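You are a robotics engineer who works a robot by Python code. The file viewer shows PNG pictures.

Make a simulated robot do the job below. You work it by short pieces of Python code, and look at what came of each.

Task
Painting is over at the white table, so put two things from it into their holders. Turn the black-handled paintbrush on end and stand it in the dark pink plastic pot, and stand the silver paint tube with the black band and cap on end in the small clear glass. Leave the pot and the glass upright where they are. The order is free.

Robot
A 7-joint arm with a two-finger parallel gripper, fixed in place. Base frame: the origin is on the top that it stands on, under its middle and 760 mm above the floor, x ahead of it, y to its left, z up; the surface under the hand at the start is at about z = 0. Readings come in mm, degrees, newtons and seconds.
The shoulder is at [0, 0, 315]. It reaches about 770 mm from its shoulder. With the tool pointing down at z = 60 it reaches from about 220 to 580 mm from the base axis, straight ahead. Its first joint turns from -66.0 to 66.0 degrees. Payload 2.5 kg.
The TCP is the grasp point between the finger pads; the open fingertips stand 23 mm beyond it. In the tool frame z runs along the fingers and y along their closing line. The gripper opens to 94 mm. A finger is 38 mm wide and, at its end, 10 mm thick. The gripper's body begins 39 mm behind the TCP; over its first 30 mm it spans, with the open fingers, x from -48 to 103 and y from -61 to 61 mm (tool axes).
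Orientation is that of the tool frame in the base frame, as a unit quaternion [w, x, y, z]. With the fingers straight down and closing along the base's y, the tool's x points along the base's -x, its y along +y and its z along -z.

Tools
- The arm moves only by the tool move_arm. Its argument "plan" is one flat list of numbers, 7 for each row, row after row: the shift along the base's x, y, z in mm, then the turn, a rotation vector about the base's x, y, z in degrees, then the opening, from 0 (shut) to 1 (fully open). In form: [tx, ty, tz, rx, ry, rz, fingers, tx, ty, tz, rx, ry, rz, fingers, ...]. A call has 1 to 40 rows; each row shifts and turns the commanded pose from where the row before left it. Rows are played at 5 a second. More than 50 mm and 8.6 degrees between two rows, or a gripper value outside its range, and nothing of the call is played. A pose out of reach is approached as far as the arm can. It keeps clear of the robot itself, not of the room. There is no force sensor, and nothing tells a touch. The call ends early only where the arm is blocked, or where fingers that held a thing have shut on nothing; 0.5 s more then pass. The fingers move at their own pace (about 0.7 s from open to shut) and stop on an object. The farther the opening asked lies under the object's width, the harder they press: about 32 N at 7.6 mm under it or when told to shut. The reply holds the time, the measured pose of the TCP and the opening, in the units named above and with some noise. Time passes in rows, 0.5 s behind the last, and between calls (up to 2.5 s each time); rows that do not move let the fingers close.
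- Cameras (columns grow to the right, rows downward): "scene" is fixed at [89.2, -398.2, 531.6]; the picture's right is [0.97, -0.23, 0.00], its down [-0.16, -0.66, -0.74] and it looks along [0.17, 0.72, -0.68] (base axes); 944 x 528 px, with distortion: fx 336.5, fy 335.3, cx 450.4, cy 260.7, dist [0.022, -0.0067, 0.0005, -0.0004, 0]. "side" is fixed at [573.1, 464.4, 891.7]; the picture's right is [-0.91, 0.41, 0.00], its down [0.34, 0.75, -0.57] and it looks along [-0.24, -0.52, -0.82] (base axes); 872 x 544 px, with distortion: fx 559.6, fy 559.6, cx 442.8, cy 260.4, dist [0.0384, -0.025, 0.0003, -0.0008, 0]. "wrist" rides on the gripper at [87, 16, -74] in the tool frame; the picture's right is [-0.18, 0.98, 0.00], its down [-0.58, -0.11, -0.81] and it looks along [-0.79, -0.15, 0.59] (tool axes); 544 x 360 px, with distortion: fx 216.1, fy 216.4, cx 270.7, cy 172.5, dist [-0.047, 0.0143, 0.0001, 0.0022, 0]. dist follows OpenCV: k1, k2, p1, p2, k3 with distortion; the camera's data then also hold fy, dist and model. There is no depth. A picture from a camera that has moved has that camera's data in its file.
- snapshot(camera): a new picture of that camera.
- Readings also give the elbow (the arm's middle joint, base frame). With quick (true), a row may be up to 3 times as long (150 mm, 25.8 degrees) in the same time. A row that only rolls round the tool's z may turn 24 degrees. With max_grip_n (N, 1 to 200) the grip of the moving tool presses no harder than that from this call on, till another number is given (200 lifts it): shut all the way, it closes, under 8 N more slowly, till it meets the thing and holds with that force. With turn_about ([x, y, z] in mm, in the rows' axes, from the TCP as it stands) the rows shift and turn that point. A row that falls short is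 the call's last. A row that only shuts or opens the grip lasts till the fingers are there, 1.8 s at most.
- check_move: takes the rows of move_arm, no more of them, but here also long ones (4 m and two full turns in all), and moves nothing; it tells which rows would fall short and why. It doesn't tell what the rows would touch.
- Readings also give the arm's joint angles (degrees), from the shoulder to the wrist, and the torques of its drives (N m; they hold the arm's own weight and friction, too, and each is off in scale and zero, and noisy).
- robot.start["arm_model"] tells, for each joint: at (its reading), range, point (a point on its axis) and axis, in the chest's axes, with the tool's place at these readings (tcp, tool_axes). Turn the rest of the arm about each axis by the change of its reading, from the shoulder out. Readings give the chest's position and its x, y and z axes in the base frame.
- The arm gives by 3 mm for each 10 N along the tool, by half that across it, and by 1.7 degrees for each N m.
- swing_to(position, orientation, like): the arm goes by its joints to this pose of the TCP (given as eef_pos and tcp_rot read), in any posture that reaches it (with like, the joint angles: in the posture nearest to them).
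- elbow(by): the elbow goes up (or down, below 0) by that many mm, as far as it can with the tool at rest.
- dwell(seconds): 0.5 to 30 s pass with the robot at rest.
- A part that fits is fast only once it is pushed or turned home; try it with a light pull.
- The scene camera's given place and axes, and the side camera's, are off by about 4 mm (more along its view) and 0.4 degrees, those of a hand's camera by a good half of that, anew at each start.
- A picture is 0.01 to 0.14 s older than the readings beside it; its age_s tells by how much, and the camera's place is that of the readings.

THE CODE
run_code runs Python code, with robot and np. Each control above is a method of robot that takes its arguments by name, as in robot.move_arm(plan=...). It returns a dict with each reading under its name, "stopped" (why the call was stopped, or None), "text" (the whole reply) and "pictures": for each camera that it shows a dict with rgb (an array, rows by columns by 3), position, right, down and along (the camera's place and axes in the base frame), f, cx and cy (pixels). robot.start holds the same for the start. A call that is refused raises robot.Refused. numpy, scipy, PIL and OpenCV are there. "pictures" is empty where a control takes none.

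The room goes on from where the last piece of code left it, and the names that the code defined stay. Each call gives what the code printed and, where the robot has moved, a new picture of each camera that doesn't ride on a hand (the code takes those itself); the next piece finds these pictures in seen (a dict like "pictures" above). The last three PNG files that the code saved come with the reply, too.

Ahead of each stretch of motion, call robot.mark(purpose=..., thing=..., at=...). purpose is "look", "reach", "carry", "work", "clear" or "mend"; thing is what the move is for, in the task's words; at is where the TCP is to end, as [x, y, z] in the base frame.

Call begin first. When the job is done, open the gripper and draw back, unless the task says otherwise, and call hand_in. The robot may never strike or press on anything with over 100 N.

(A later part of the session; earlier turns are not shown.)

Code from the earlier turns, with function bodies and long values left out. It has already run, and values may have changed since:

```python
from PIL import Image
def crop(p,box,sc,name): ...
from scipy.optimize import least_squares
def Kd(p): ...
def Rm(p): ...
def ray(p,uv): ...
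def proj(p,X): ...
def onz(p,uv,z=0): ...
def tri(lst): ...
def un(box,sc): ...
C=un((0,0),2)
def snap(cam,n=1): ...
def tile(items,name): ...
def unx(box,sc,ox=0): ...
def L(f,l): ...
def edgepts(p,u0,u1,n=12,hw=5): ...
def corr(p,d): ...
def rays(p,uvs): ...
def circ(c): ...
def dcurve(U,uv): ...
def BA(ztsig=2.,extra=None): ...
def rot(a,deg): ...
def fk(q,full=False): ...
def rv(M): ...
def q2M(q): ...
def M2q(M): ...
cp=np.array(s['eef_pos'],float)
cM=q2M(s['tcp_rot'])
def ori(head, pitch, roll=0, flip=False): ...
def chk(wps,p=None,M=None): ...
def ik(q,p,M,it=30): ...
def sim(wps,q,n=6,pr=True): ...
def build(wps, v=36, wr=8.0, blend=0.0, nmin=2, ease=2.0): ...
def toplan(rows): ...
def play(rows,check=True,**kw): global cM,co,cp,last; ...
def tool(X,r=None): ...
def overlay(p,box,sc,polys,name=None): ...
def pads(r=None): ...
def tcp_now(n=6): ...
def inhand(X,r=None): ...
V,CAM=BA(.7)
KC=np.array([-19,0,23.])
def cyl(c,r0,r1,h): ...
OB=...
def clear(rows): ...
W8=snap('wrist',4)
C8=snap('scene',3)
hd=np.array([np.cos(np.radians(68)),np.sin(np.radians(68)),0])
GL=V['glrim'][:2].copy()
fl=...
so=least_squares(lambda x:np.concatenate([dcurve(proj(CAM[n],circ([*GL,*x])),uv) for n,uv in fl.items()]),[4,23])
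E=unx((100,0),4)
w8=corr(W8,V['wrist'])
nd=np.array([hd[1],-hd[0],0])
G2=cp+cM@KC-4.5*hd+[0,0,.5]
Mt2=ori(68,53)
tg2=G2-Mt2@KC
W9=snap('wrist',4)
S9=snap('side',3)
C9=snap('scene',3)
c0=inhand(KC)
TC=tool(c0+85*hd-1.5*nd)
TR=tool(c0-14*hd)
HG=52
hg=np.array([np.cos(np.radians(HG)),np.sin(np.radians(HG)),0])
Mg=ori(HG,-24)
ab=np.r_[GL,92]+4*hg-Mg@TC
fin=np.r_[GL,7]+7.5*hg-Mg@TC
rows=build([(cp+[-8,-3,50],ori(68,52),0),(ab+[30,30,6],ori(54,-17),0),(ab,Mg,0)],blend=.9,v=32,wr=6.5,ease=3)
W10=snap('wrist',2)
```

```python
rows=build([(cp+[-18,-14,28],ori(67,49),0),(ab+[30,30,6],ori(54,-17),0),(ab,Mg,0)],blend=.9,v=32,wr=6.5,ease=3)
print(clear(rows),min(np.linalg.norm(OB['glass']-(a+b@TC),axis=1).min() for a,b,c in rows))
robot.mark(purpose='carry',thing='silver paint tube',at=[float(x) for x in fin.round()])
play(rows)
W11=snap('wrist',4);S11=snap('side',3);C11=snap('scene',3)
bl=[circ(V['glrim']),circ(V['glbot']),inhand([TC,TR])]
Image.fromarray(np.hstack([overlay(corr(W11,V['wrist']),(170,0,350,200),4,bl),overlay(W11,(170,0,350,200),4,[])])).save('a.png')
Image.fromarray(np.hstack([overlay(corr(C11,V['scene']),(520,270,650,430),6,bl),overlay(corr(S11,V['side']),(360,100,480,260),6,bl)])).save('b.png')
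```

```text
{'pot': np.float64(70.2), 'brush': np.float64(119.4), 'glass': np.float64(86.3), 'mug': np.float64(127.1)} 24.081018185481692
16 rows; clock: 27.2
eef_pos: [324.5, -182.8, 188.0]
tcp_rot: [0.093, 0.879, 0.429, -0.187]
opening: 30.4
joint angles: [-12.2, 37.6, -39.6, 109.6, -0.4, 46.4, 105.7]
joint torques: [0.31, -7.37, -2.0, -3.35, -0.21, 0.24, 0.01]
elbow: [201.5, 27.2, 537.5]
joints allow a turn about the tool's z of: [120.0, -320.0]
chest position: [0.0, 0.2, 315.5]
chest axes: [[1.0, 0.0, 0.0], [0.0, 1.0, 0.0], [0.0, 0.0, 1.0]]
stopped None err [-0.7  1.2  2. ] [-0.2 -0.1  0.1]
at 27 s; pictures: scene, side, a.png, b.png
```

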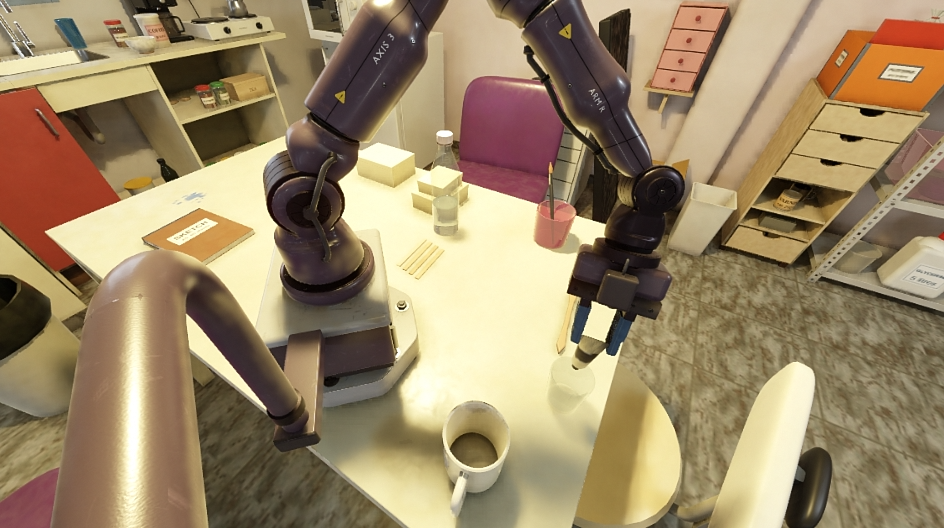

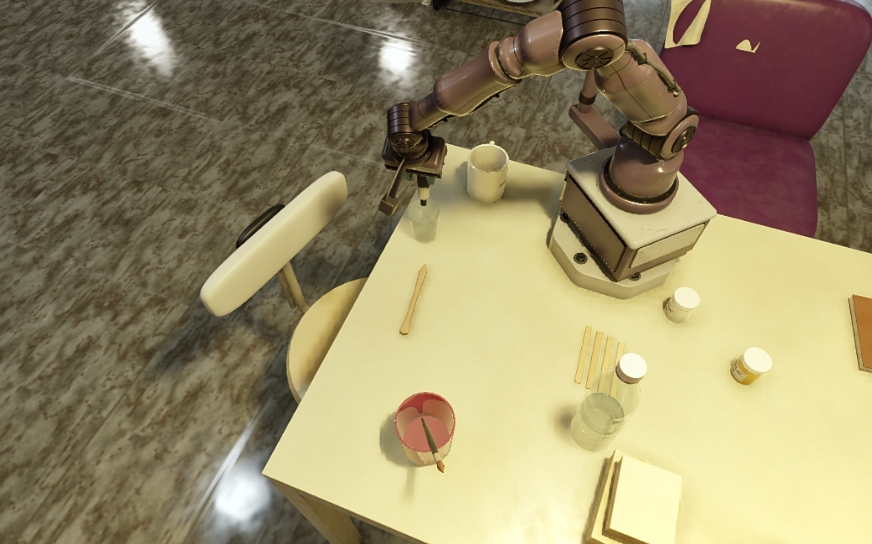

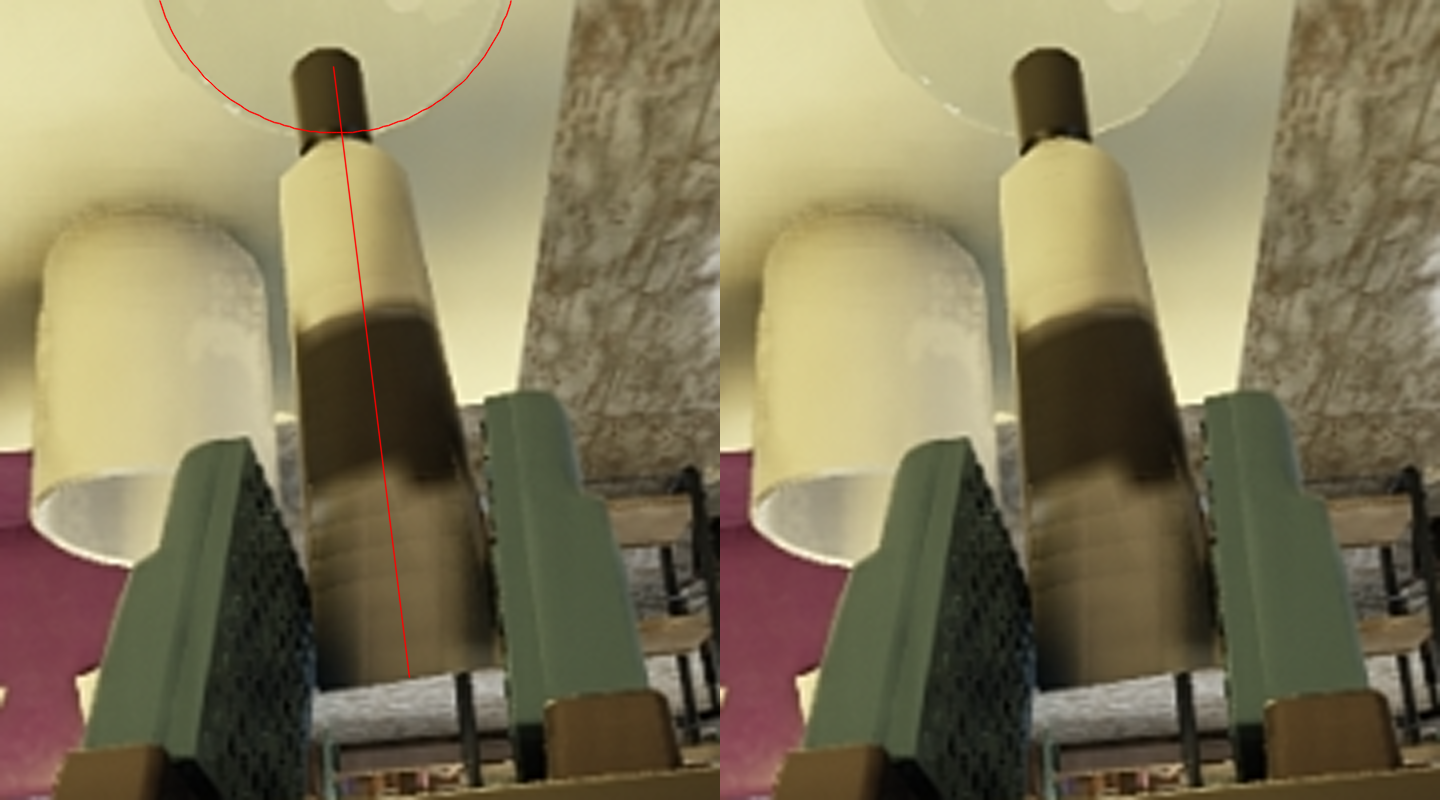

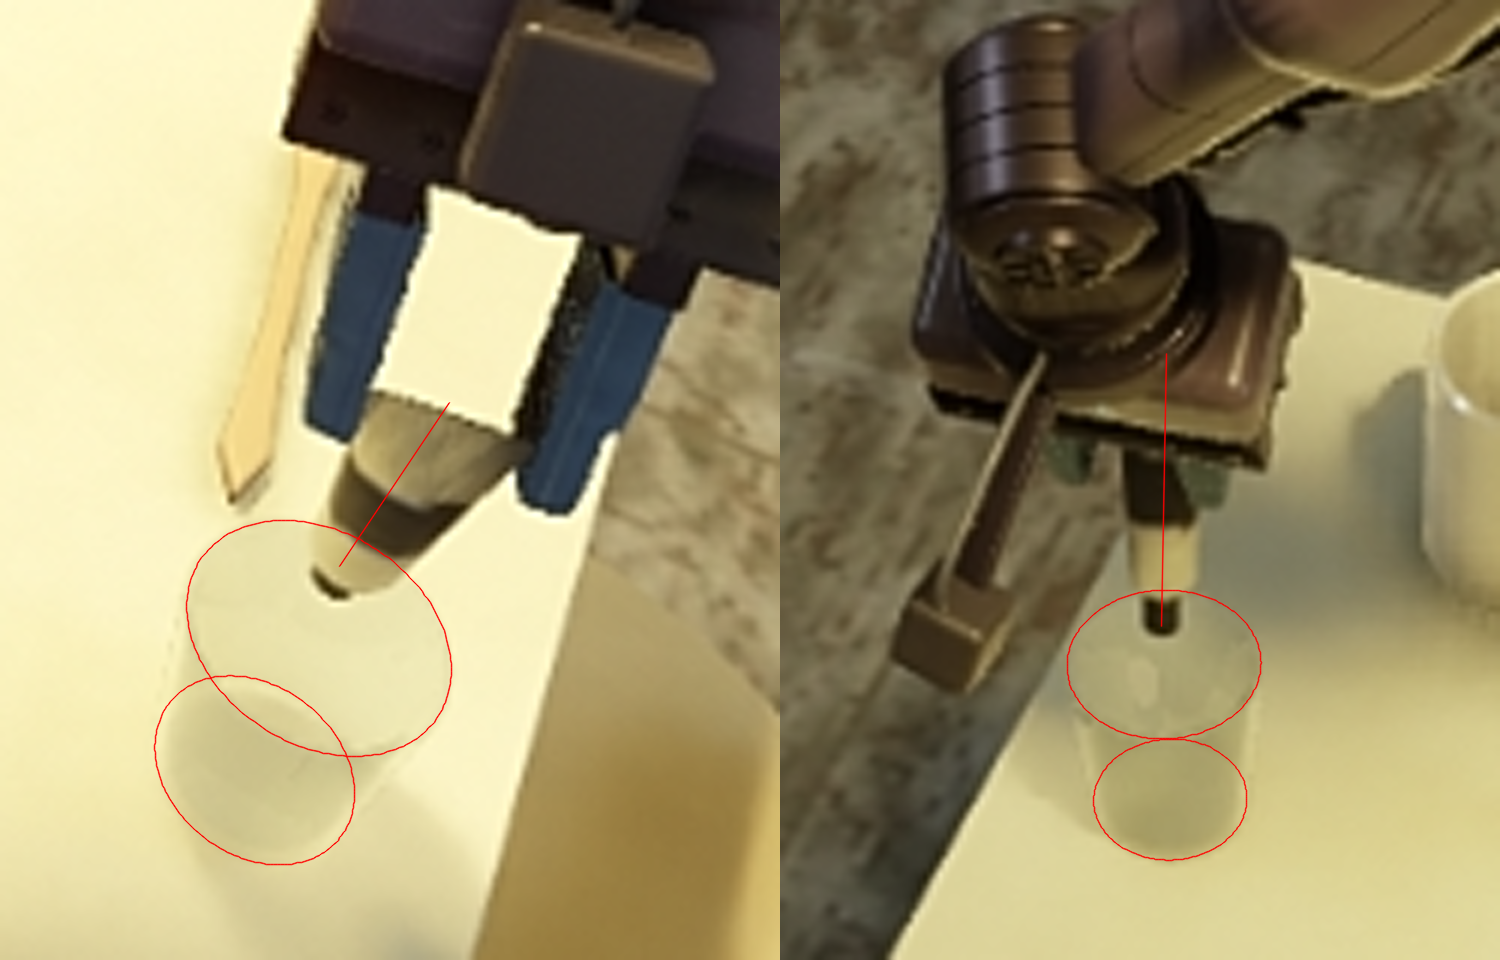

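```python
fin=np.r_[GL,7.2]+6.5*hg-Mg@TC
print(fin,fin+Mg@[19,0,23])
rows=build([(fin,Mg,0)],v=20,ease=3);print(clear(rows))
robot.mark(purpose='carry',thing='silver paint tube',at=[float(x) for x in fin.round()])
play(rows)
W12=snap('wrist',3);S12=snap('side',3);C12=snap('scene',3)
print('cap',inhand(TC),'corner',inhand([19,0,23]))
bl=[circ(V['glrim']),circ(V['glbot']),inhand([TC,TR])]
Image.fromarray(np.hstack([overlay(corr(W12,V['wrist']),(170,0,350,200),4,bl),overlay(W12,(170,0,350,200),4,[])])).save('a.png')
Image.fromarray(np.hstack([overlay(corr(C12,V['scene']),(520,270,650,430),6,bl[1:]),overlay(corr(S12,V['side']),(360,100,480,260),6,bl[1:])])).save('b.png')
```

```text
[ 326.8 -182.   101.2] [ 331.7 -175.7   72.5]
{'pot': np.float64(234.1), 'brush': np.float64(274.5), 'glass': np.float64(2.0), 'mug': np.float64(100.2)}
7 rows; clock: 28.9
eef_pos: [327.4, -180.6, 101.7]
tcp_rot: [0.092, 0.879, 0.429, -0.188]
opening: 30.4
joint angles: [-8.4, 50.3, -33.8, 108.5, 5.0, 35.8, 106.8]
joint torques: [-0.69, -7.83, -2.17, -2.07, -0.09, -0.07, 0.1]
elbow: [245.8, 18.9, 489.5]
joints allow a turn about the tool's z of: [110.0, -330.0]
chest position: [0.0, 0.2, 315.5]
chest axes: [[1.0, 0.0, 0.0], [0.0, 1.0, 0.0], [0.0, 0.0, 1.0]]
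stopped None err [0.6 1.4 0.5] [-0.1  0.1  0. ]
cap [ 326.8 -178.8    7.7] corner [ 332.3 -174.4   72.9]
at 29 s; pictures: scene, side, a.png, b.png
```

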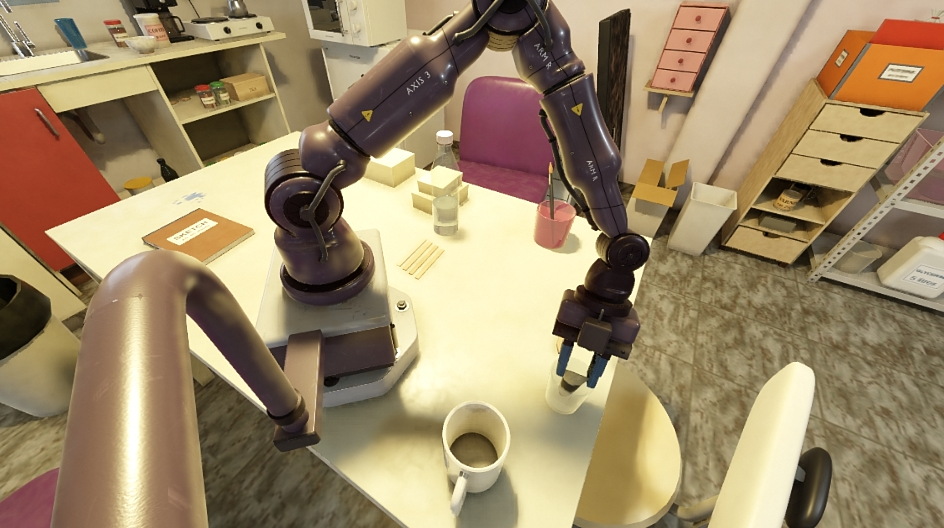

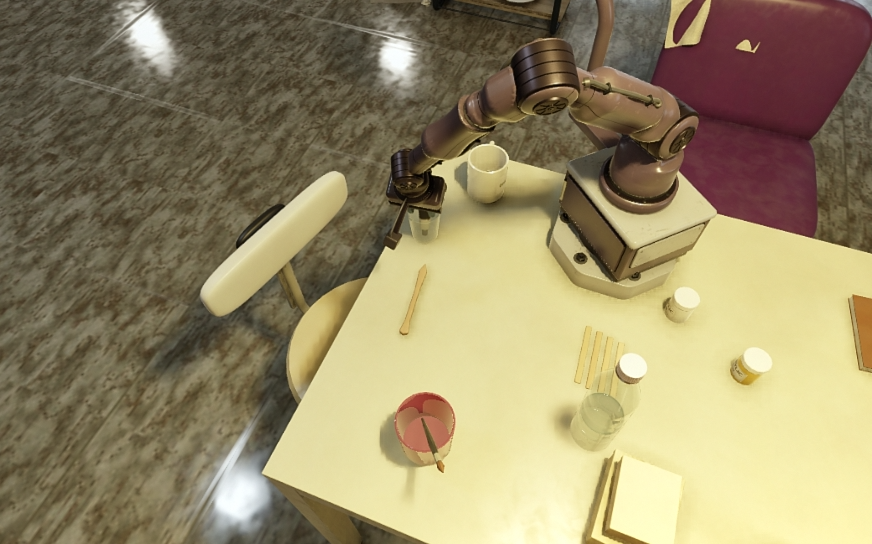

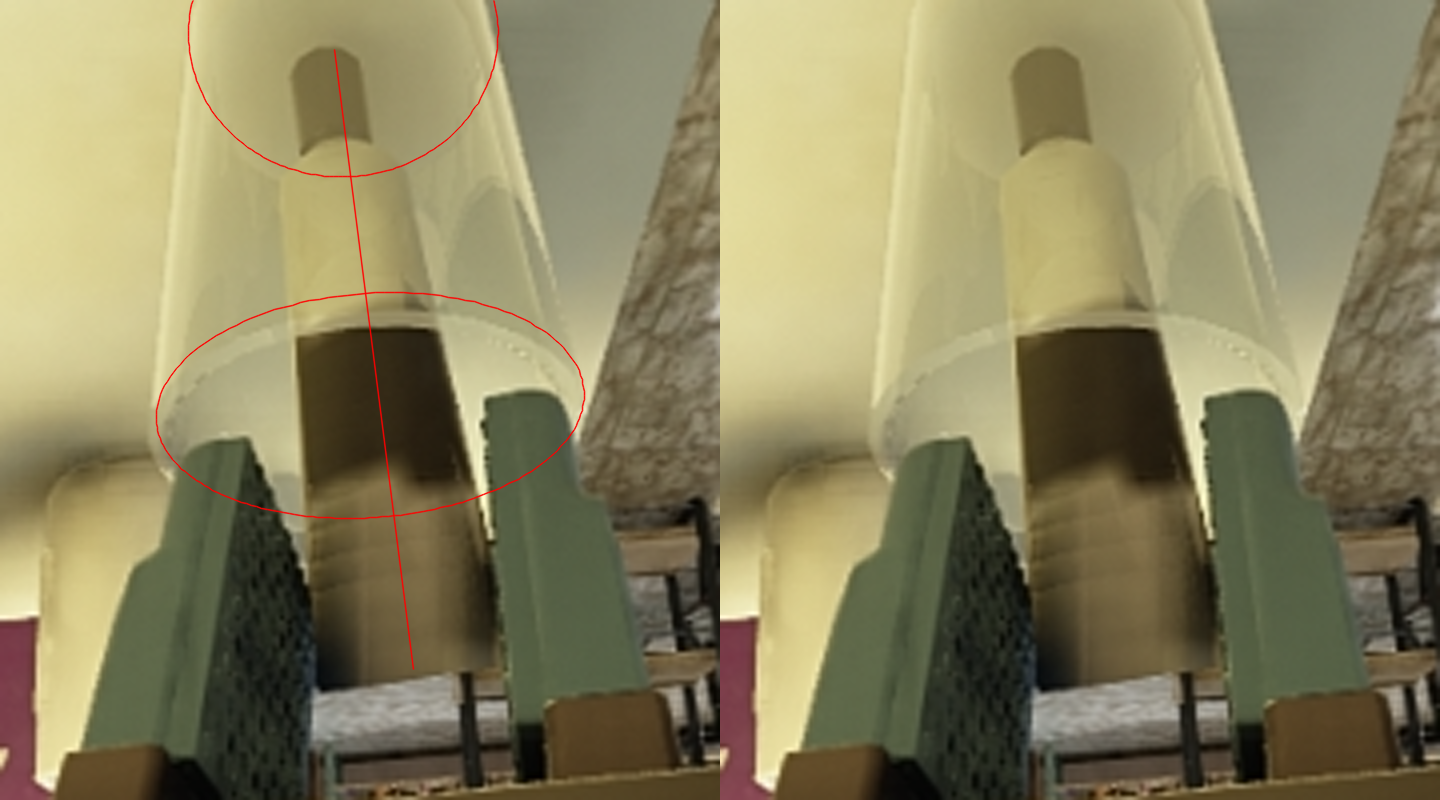

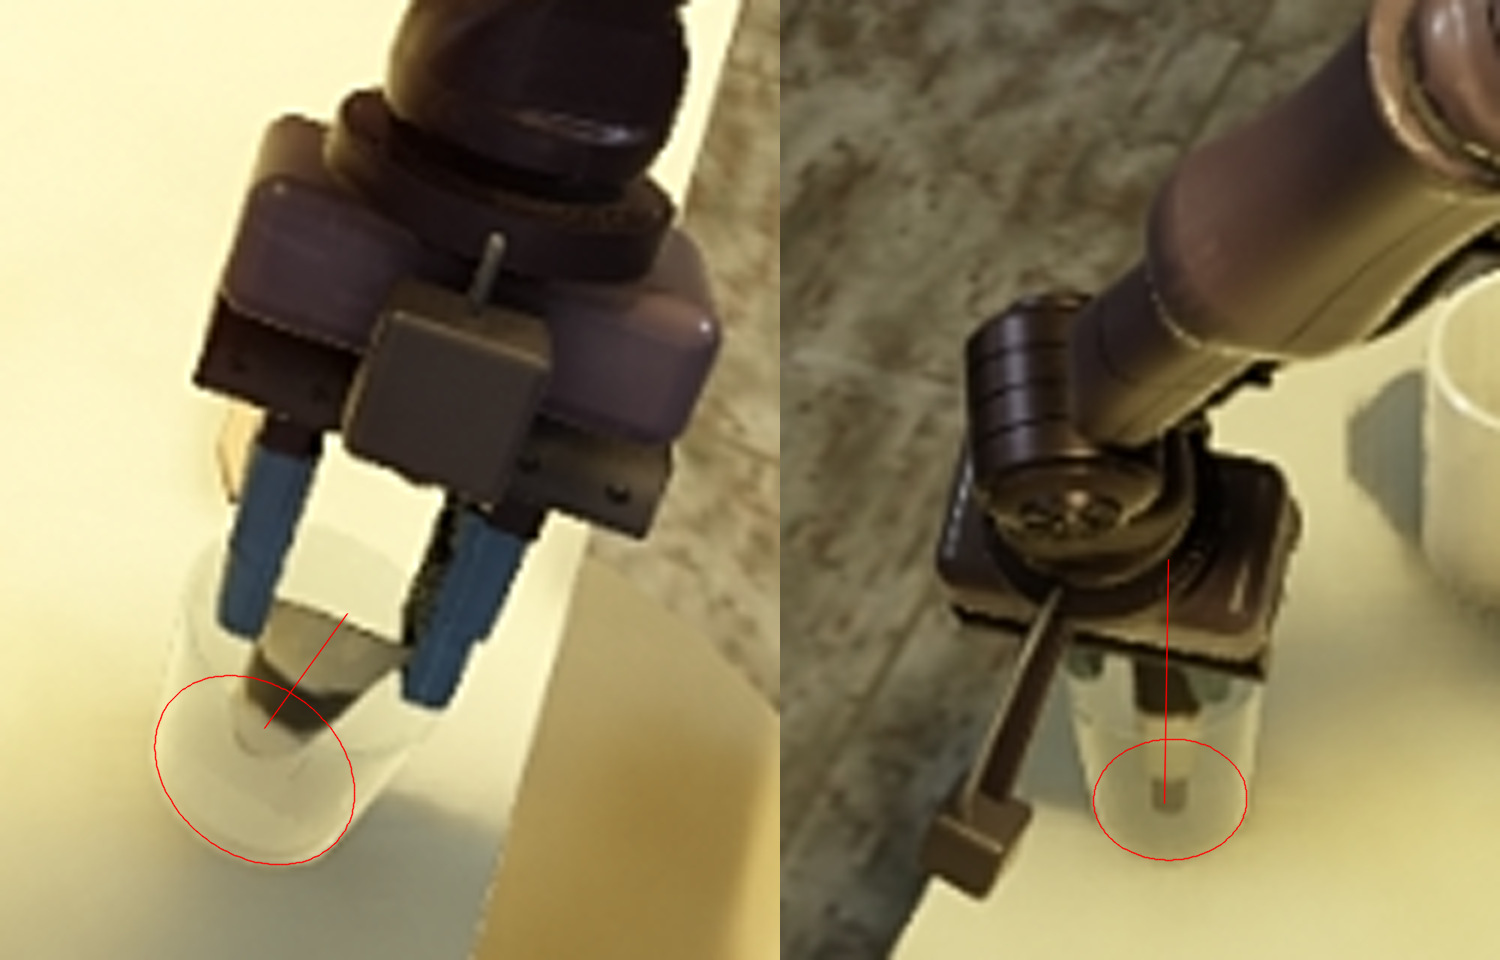

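```python
up=cp+[0,0,125]+25*hg
robot.mark(purpose='clear',thing='silver paint tube',at=[float(x) for x in up.round()])
co=40/94
rows=[(cp,cM,30/94),(cp,cM,35/94),(cp,cM,40/94)]+build([(cp+[0,0,35]+8*hg,cM,.55),(up,cM,1.0)],v=28,ease=3,blend=.5)
play(rows)
W13=snap('wrist',3);S13=snap('side',4);C13=snap('scene',4)
bl=[circ(V['glrim'])]
Image.fromarray(np.hstack([overlay(corr(C13,V['scene']),(530,340,610,430),10,bl),overlay(corr(S13,V['side']),(390,165,460,255),10,bl)])).save('a.png')
bl=[circ(V['potrim']),V['btip2'][None],V['bend2'][None]]
Image.fromarray(np.hstack([overlay(corr(C13,V['scene']),(510,150,600,260),8,bl),overlay(corr(S13,V['side']),(380,375,470,485),8,bl)])).save('b.png')
tile([(W13,(0,0,544,360),2)],'c.png')
```

```text
10 rows; clock: 31.8
eef_pos: [342.3, -162.4, 225.9]
tcp_rot: [0.091, 0.878, 0.431, -0.187]
opening: 93.7
joint angles: [-17.3, 34.2, -42.1, 105.9, -1.1, 54.8, 107.4]
joint torques: [0.03, -6.8, -2.06, -3.58, -0.32, 0.08, 0.07]
elbow: [183.7, 34.7, 550.9]
joints allow a turn about the tool's z of: [110.0, -310.0]
chest position: [0.0, 0.2, 315.5]
chest axes: [[1.0, 0.0, 0.0], [0.0, 1.0, 0.0], [0.0, 0.0, 1.0]]
stopped None err [ 0.1 -0.1 -0.3] [0.  0.1 0.3]
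at 32 s; pictures: scene, side, a.png, b.png, c.png
```

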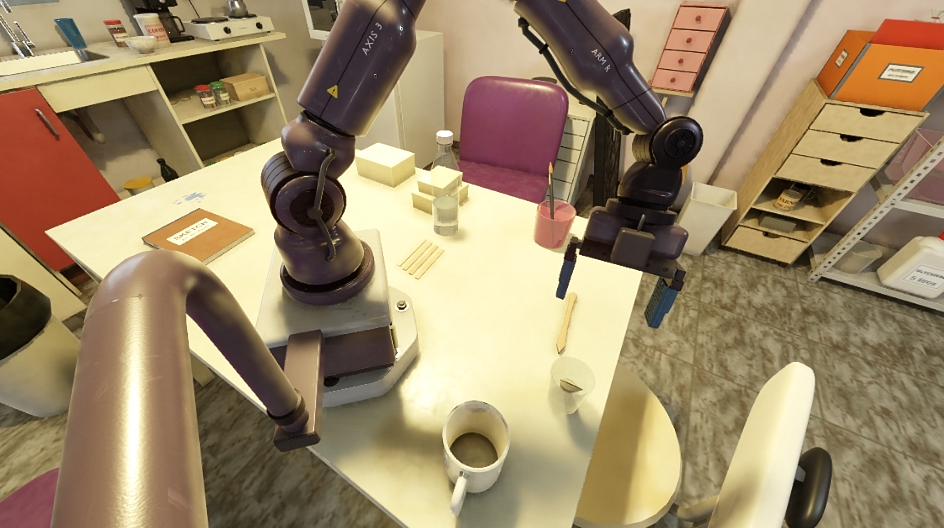

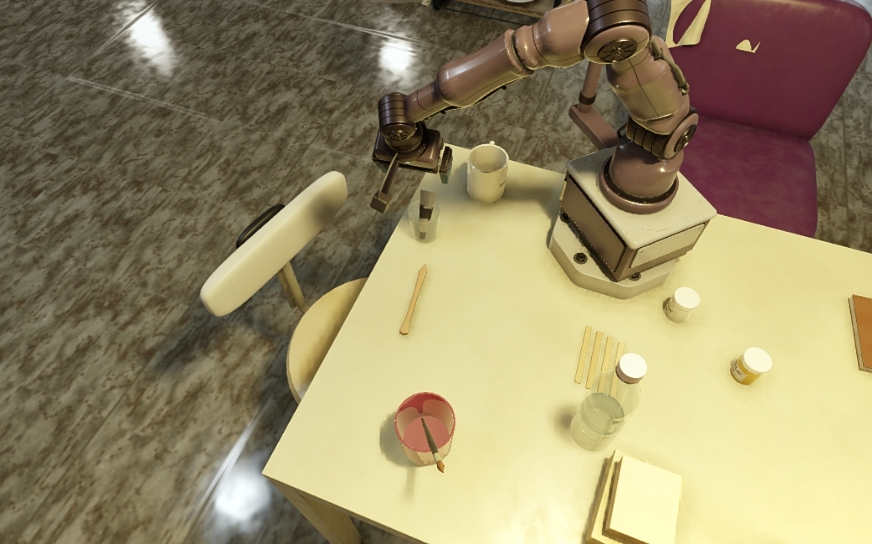

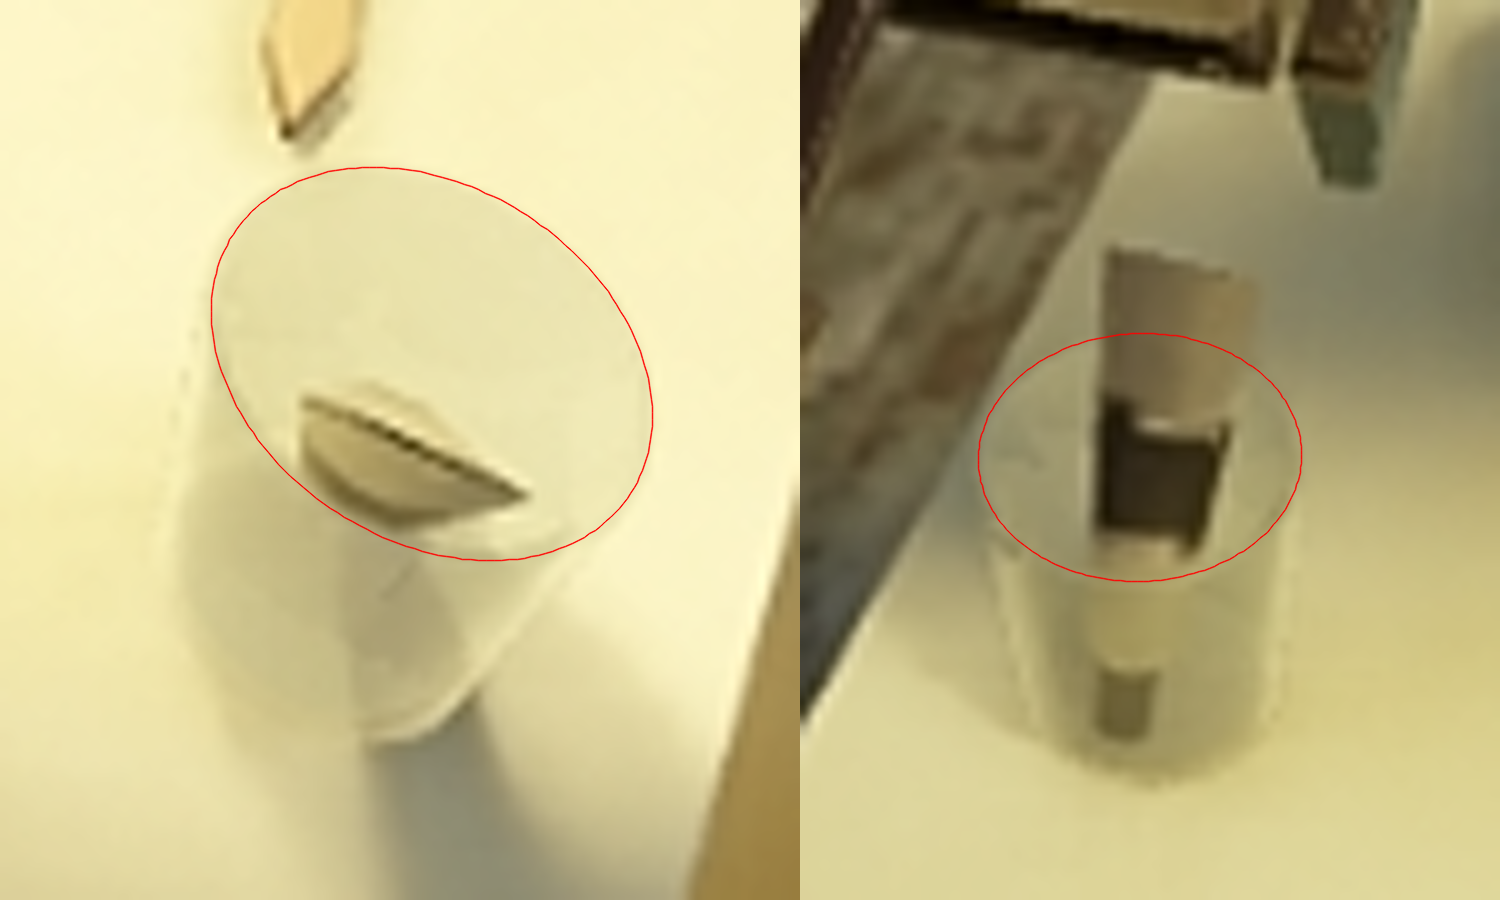

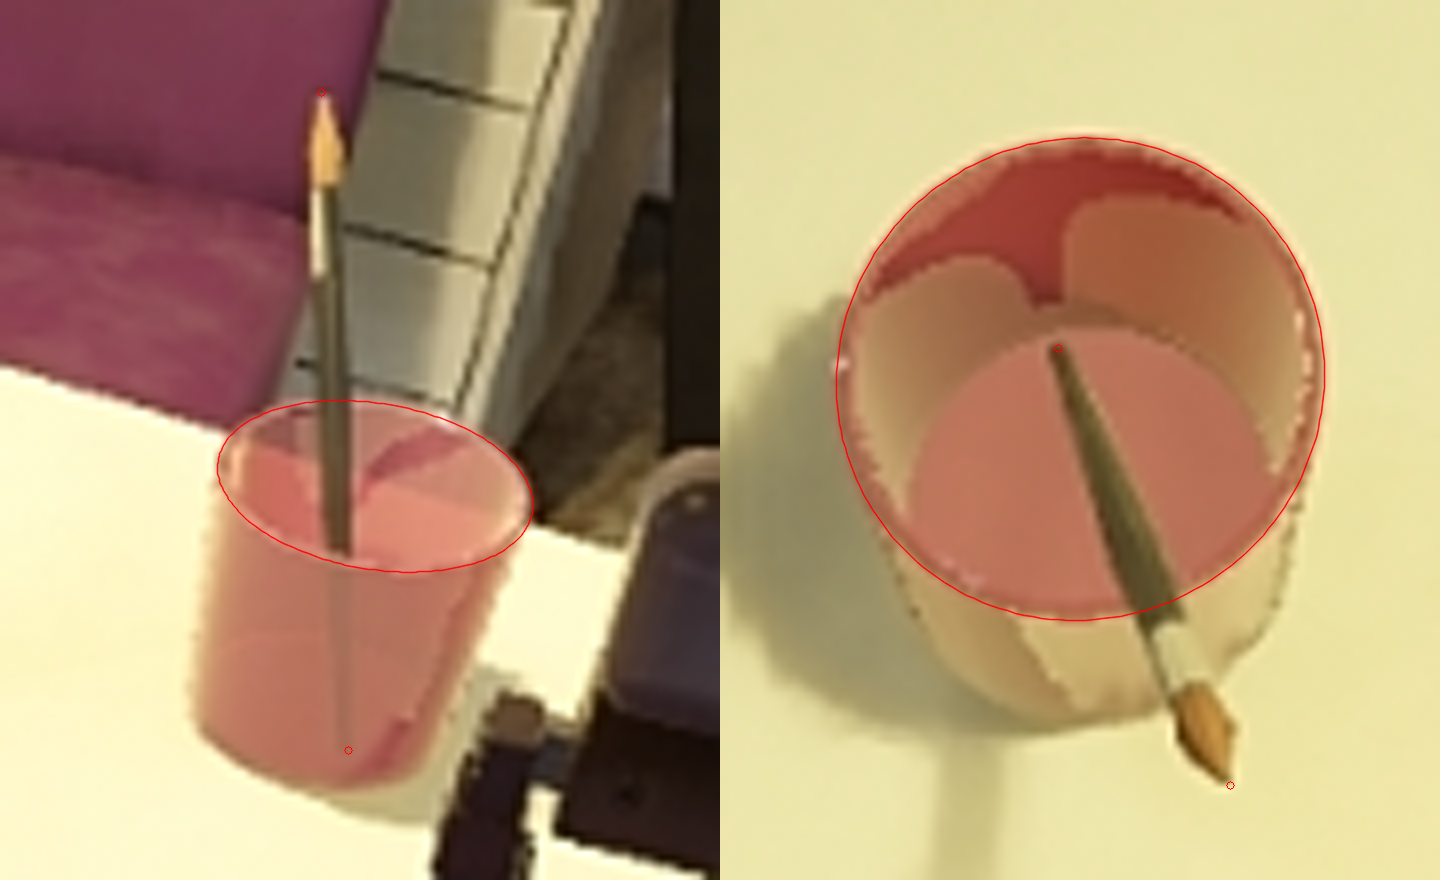

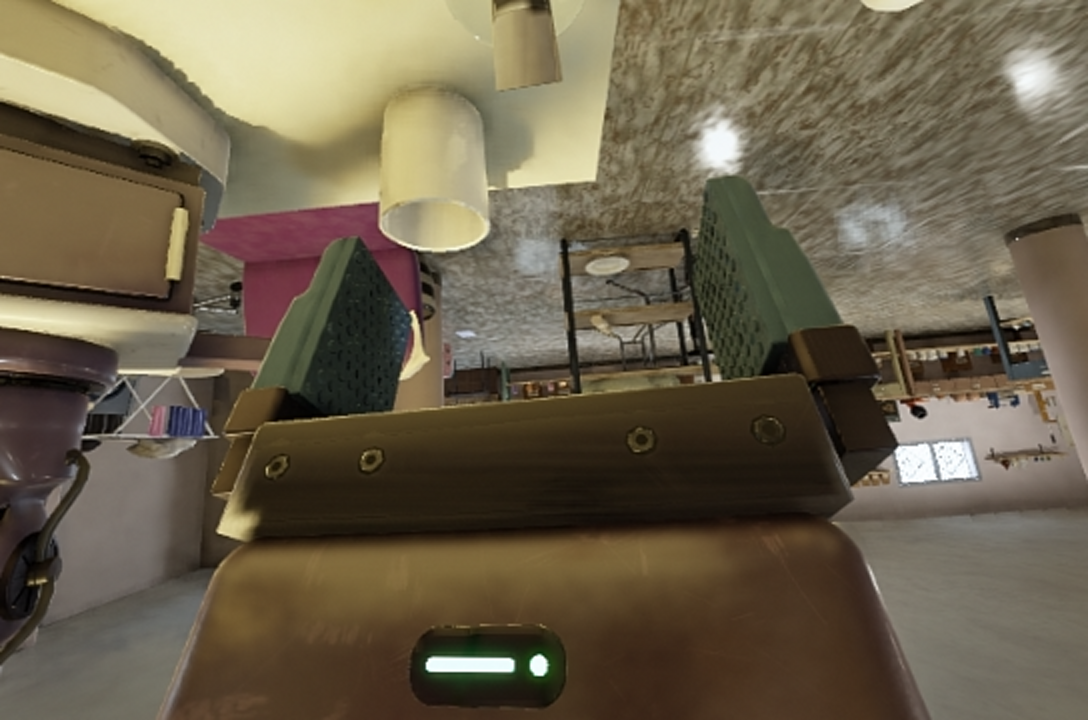

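```python
c13=corr(C13,V['scene']);s13=corr(S13,V['side']);w13=corr(W13,V['wrist'])
g1=unx((530,340),10);g2=unx((390,165),10,800)
p1=tri([(c13,g1(302,400)),(s13,g2(1260,283)),(w13,C(497,90))]);p2=tri([(c13,g1(530,497)),(s13,g2(1108,246)),(w13,C(562,80))]);print(p1,p2)
top=(p1[0]+p2[0])/2;capp=onz(s13,g2(1122,730),6);d=top-capp
print(capp,np.linalg.norm(d),np.degrees(np.arccos(d[2]/np.linalg.norm(d))))
```

```text
(array([ 290.4, -196.9,   93.7]), array([0.7, 1.1, 1.5])) (array([ 313.7, -217.2,   94. ]), array([0.2, 0.7, 0.8]))
[ 333.9 -171.9    6. ] 99.76860278374701 28.3278692914863
at 32 s; pictures: none, as the robot has not moved
```

Request:
hand_in()

```text
Handed in.
```

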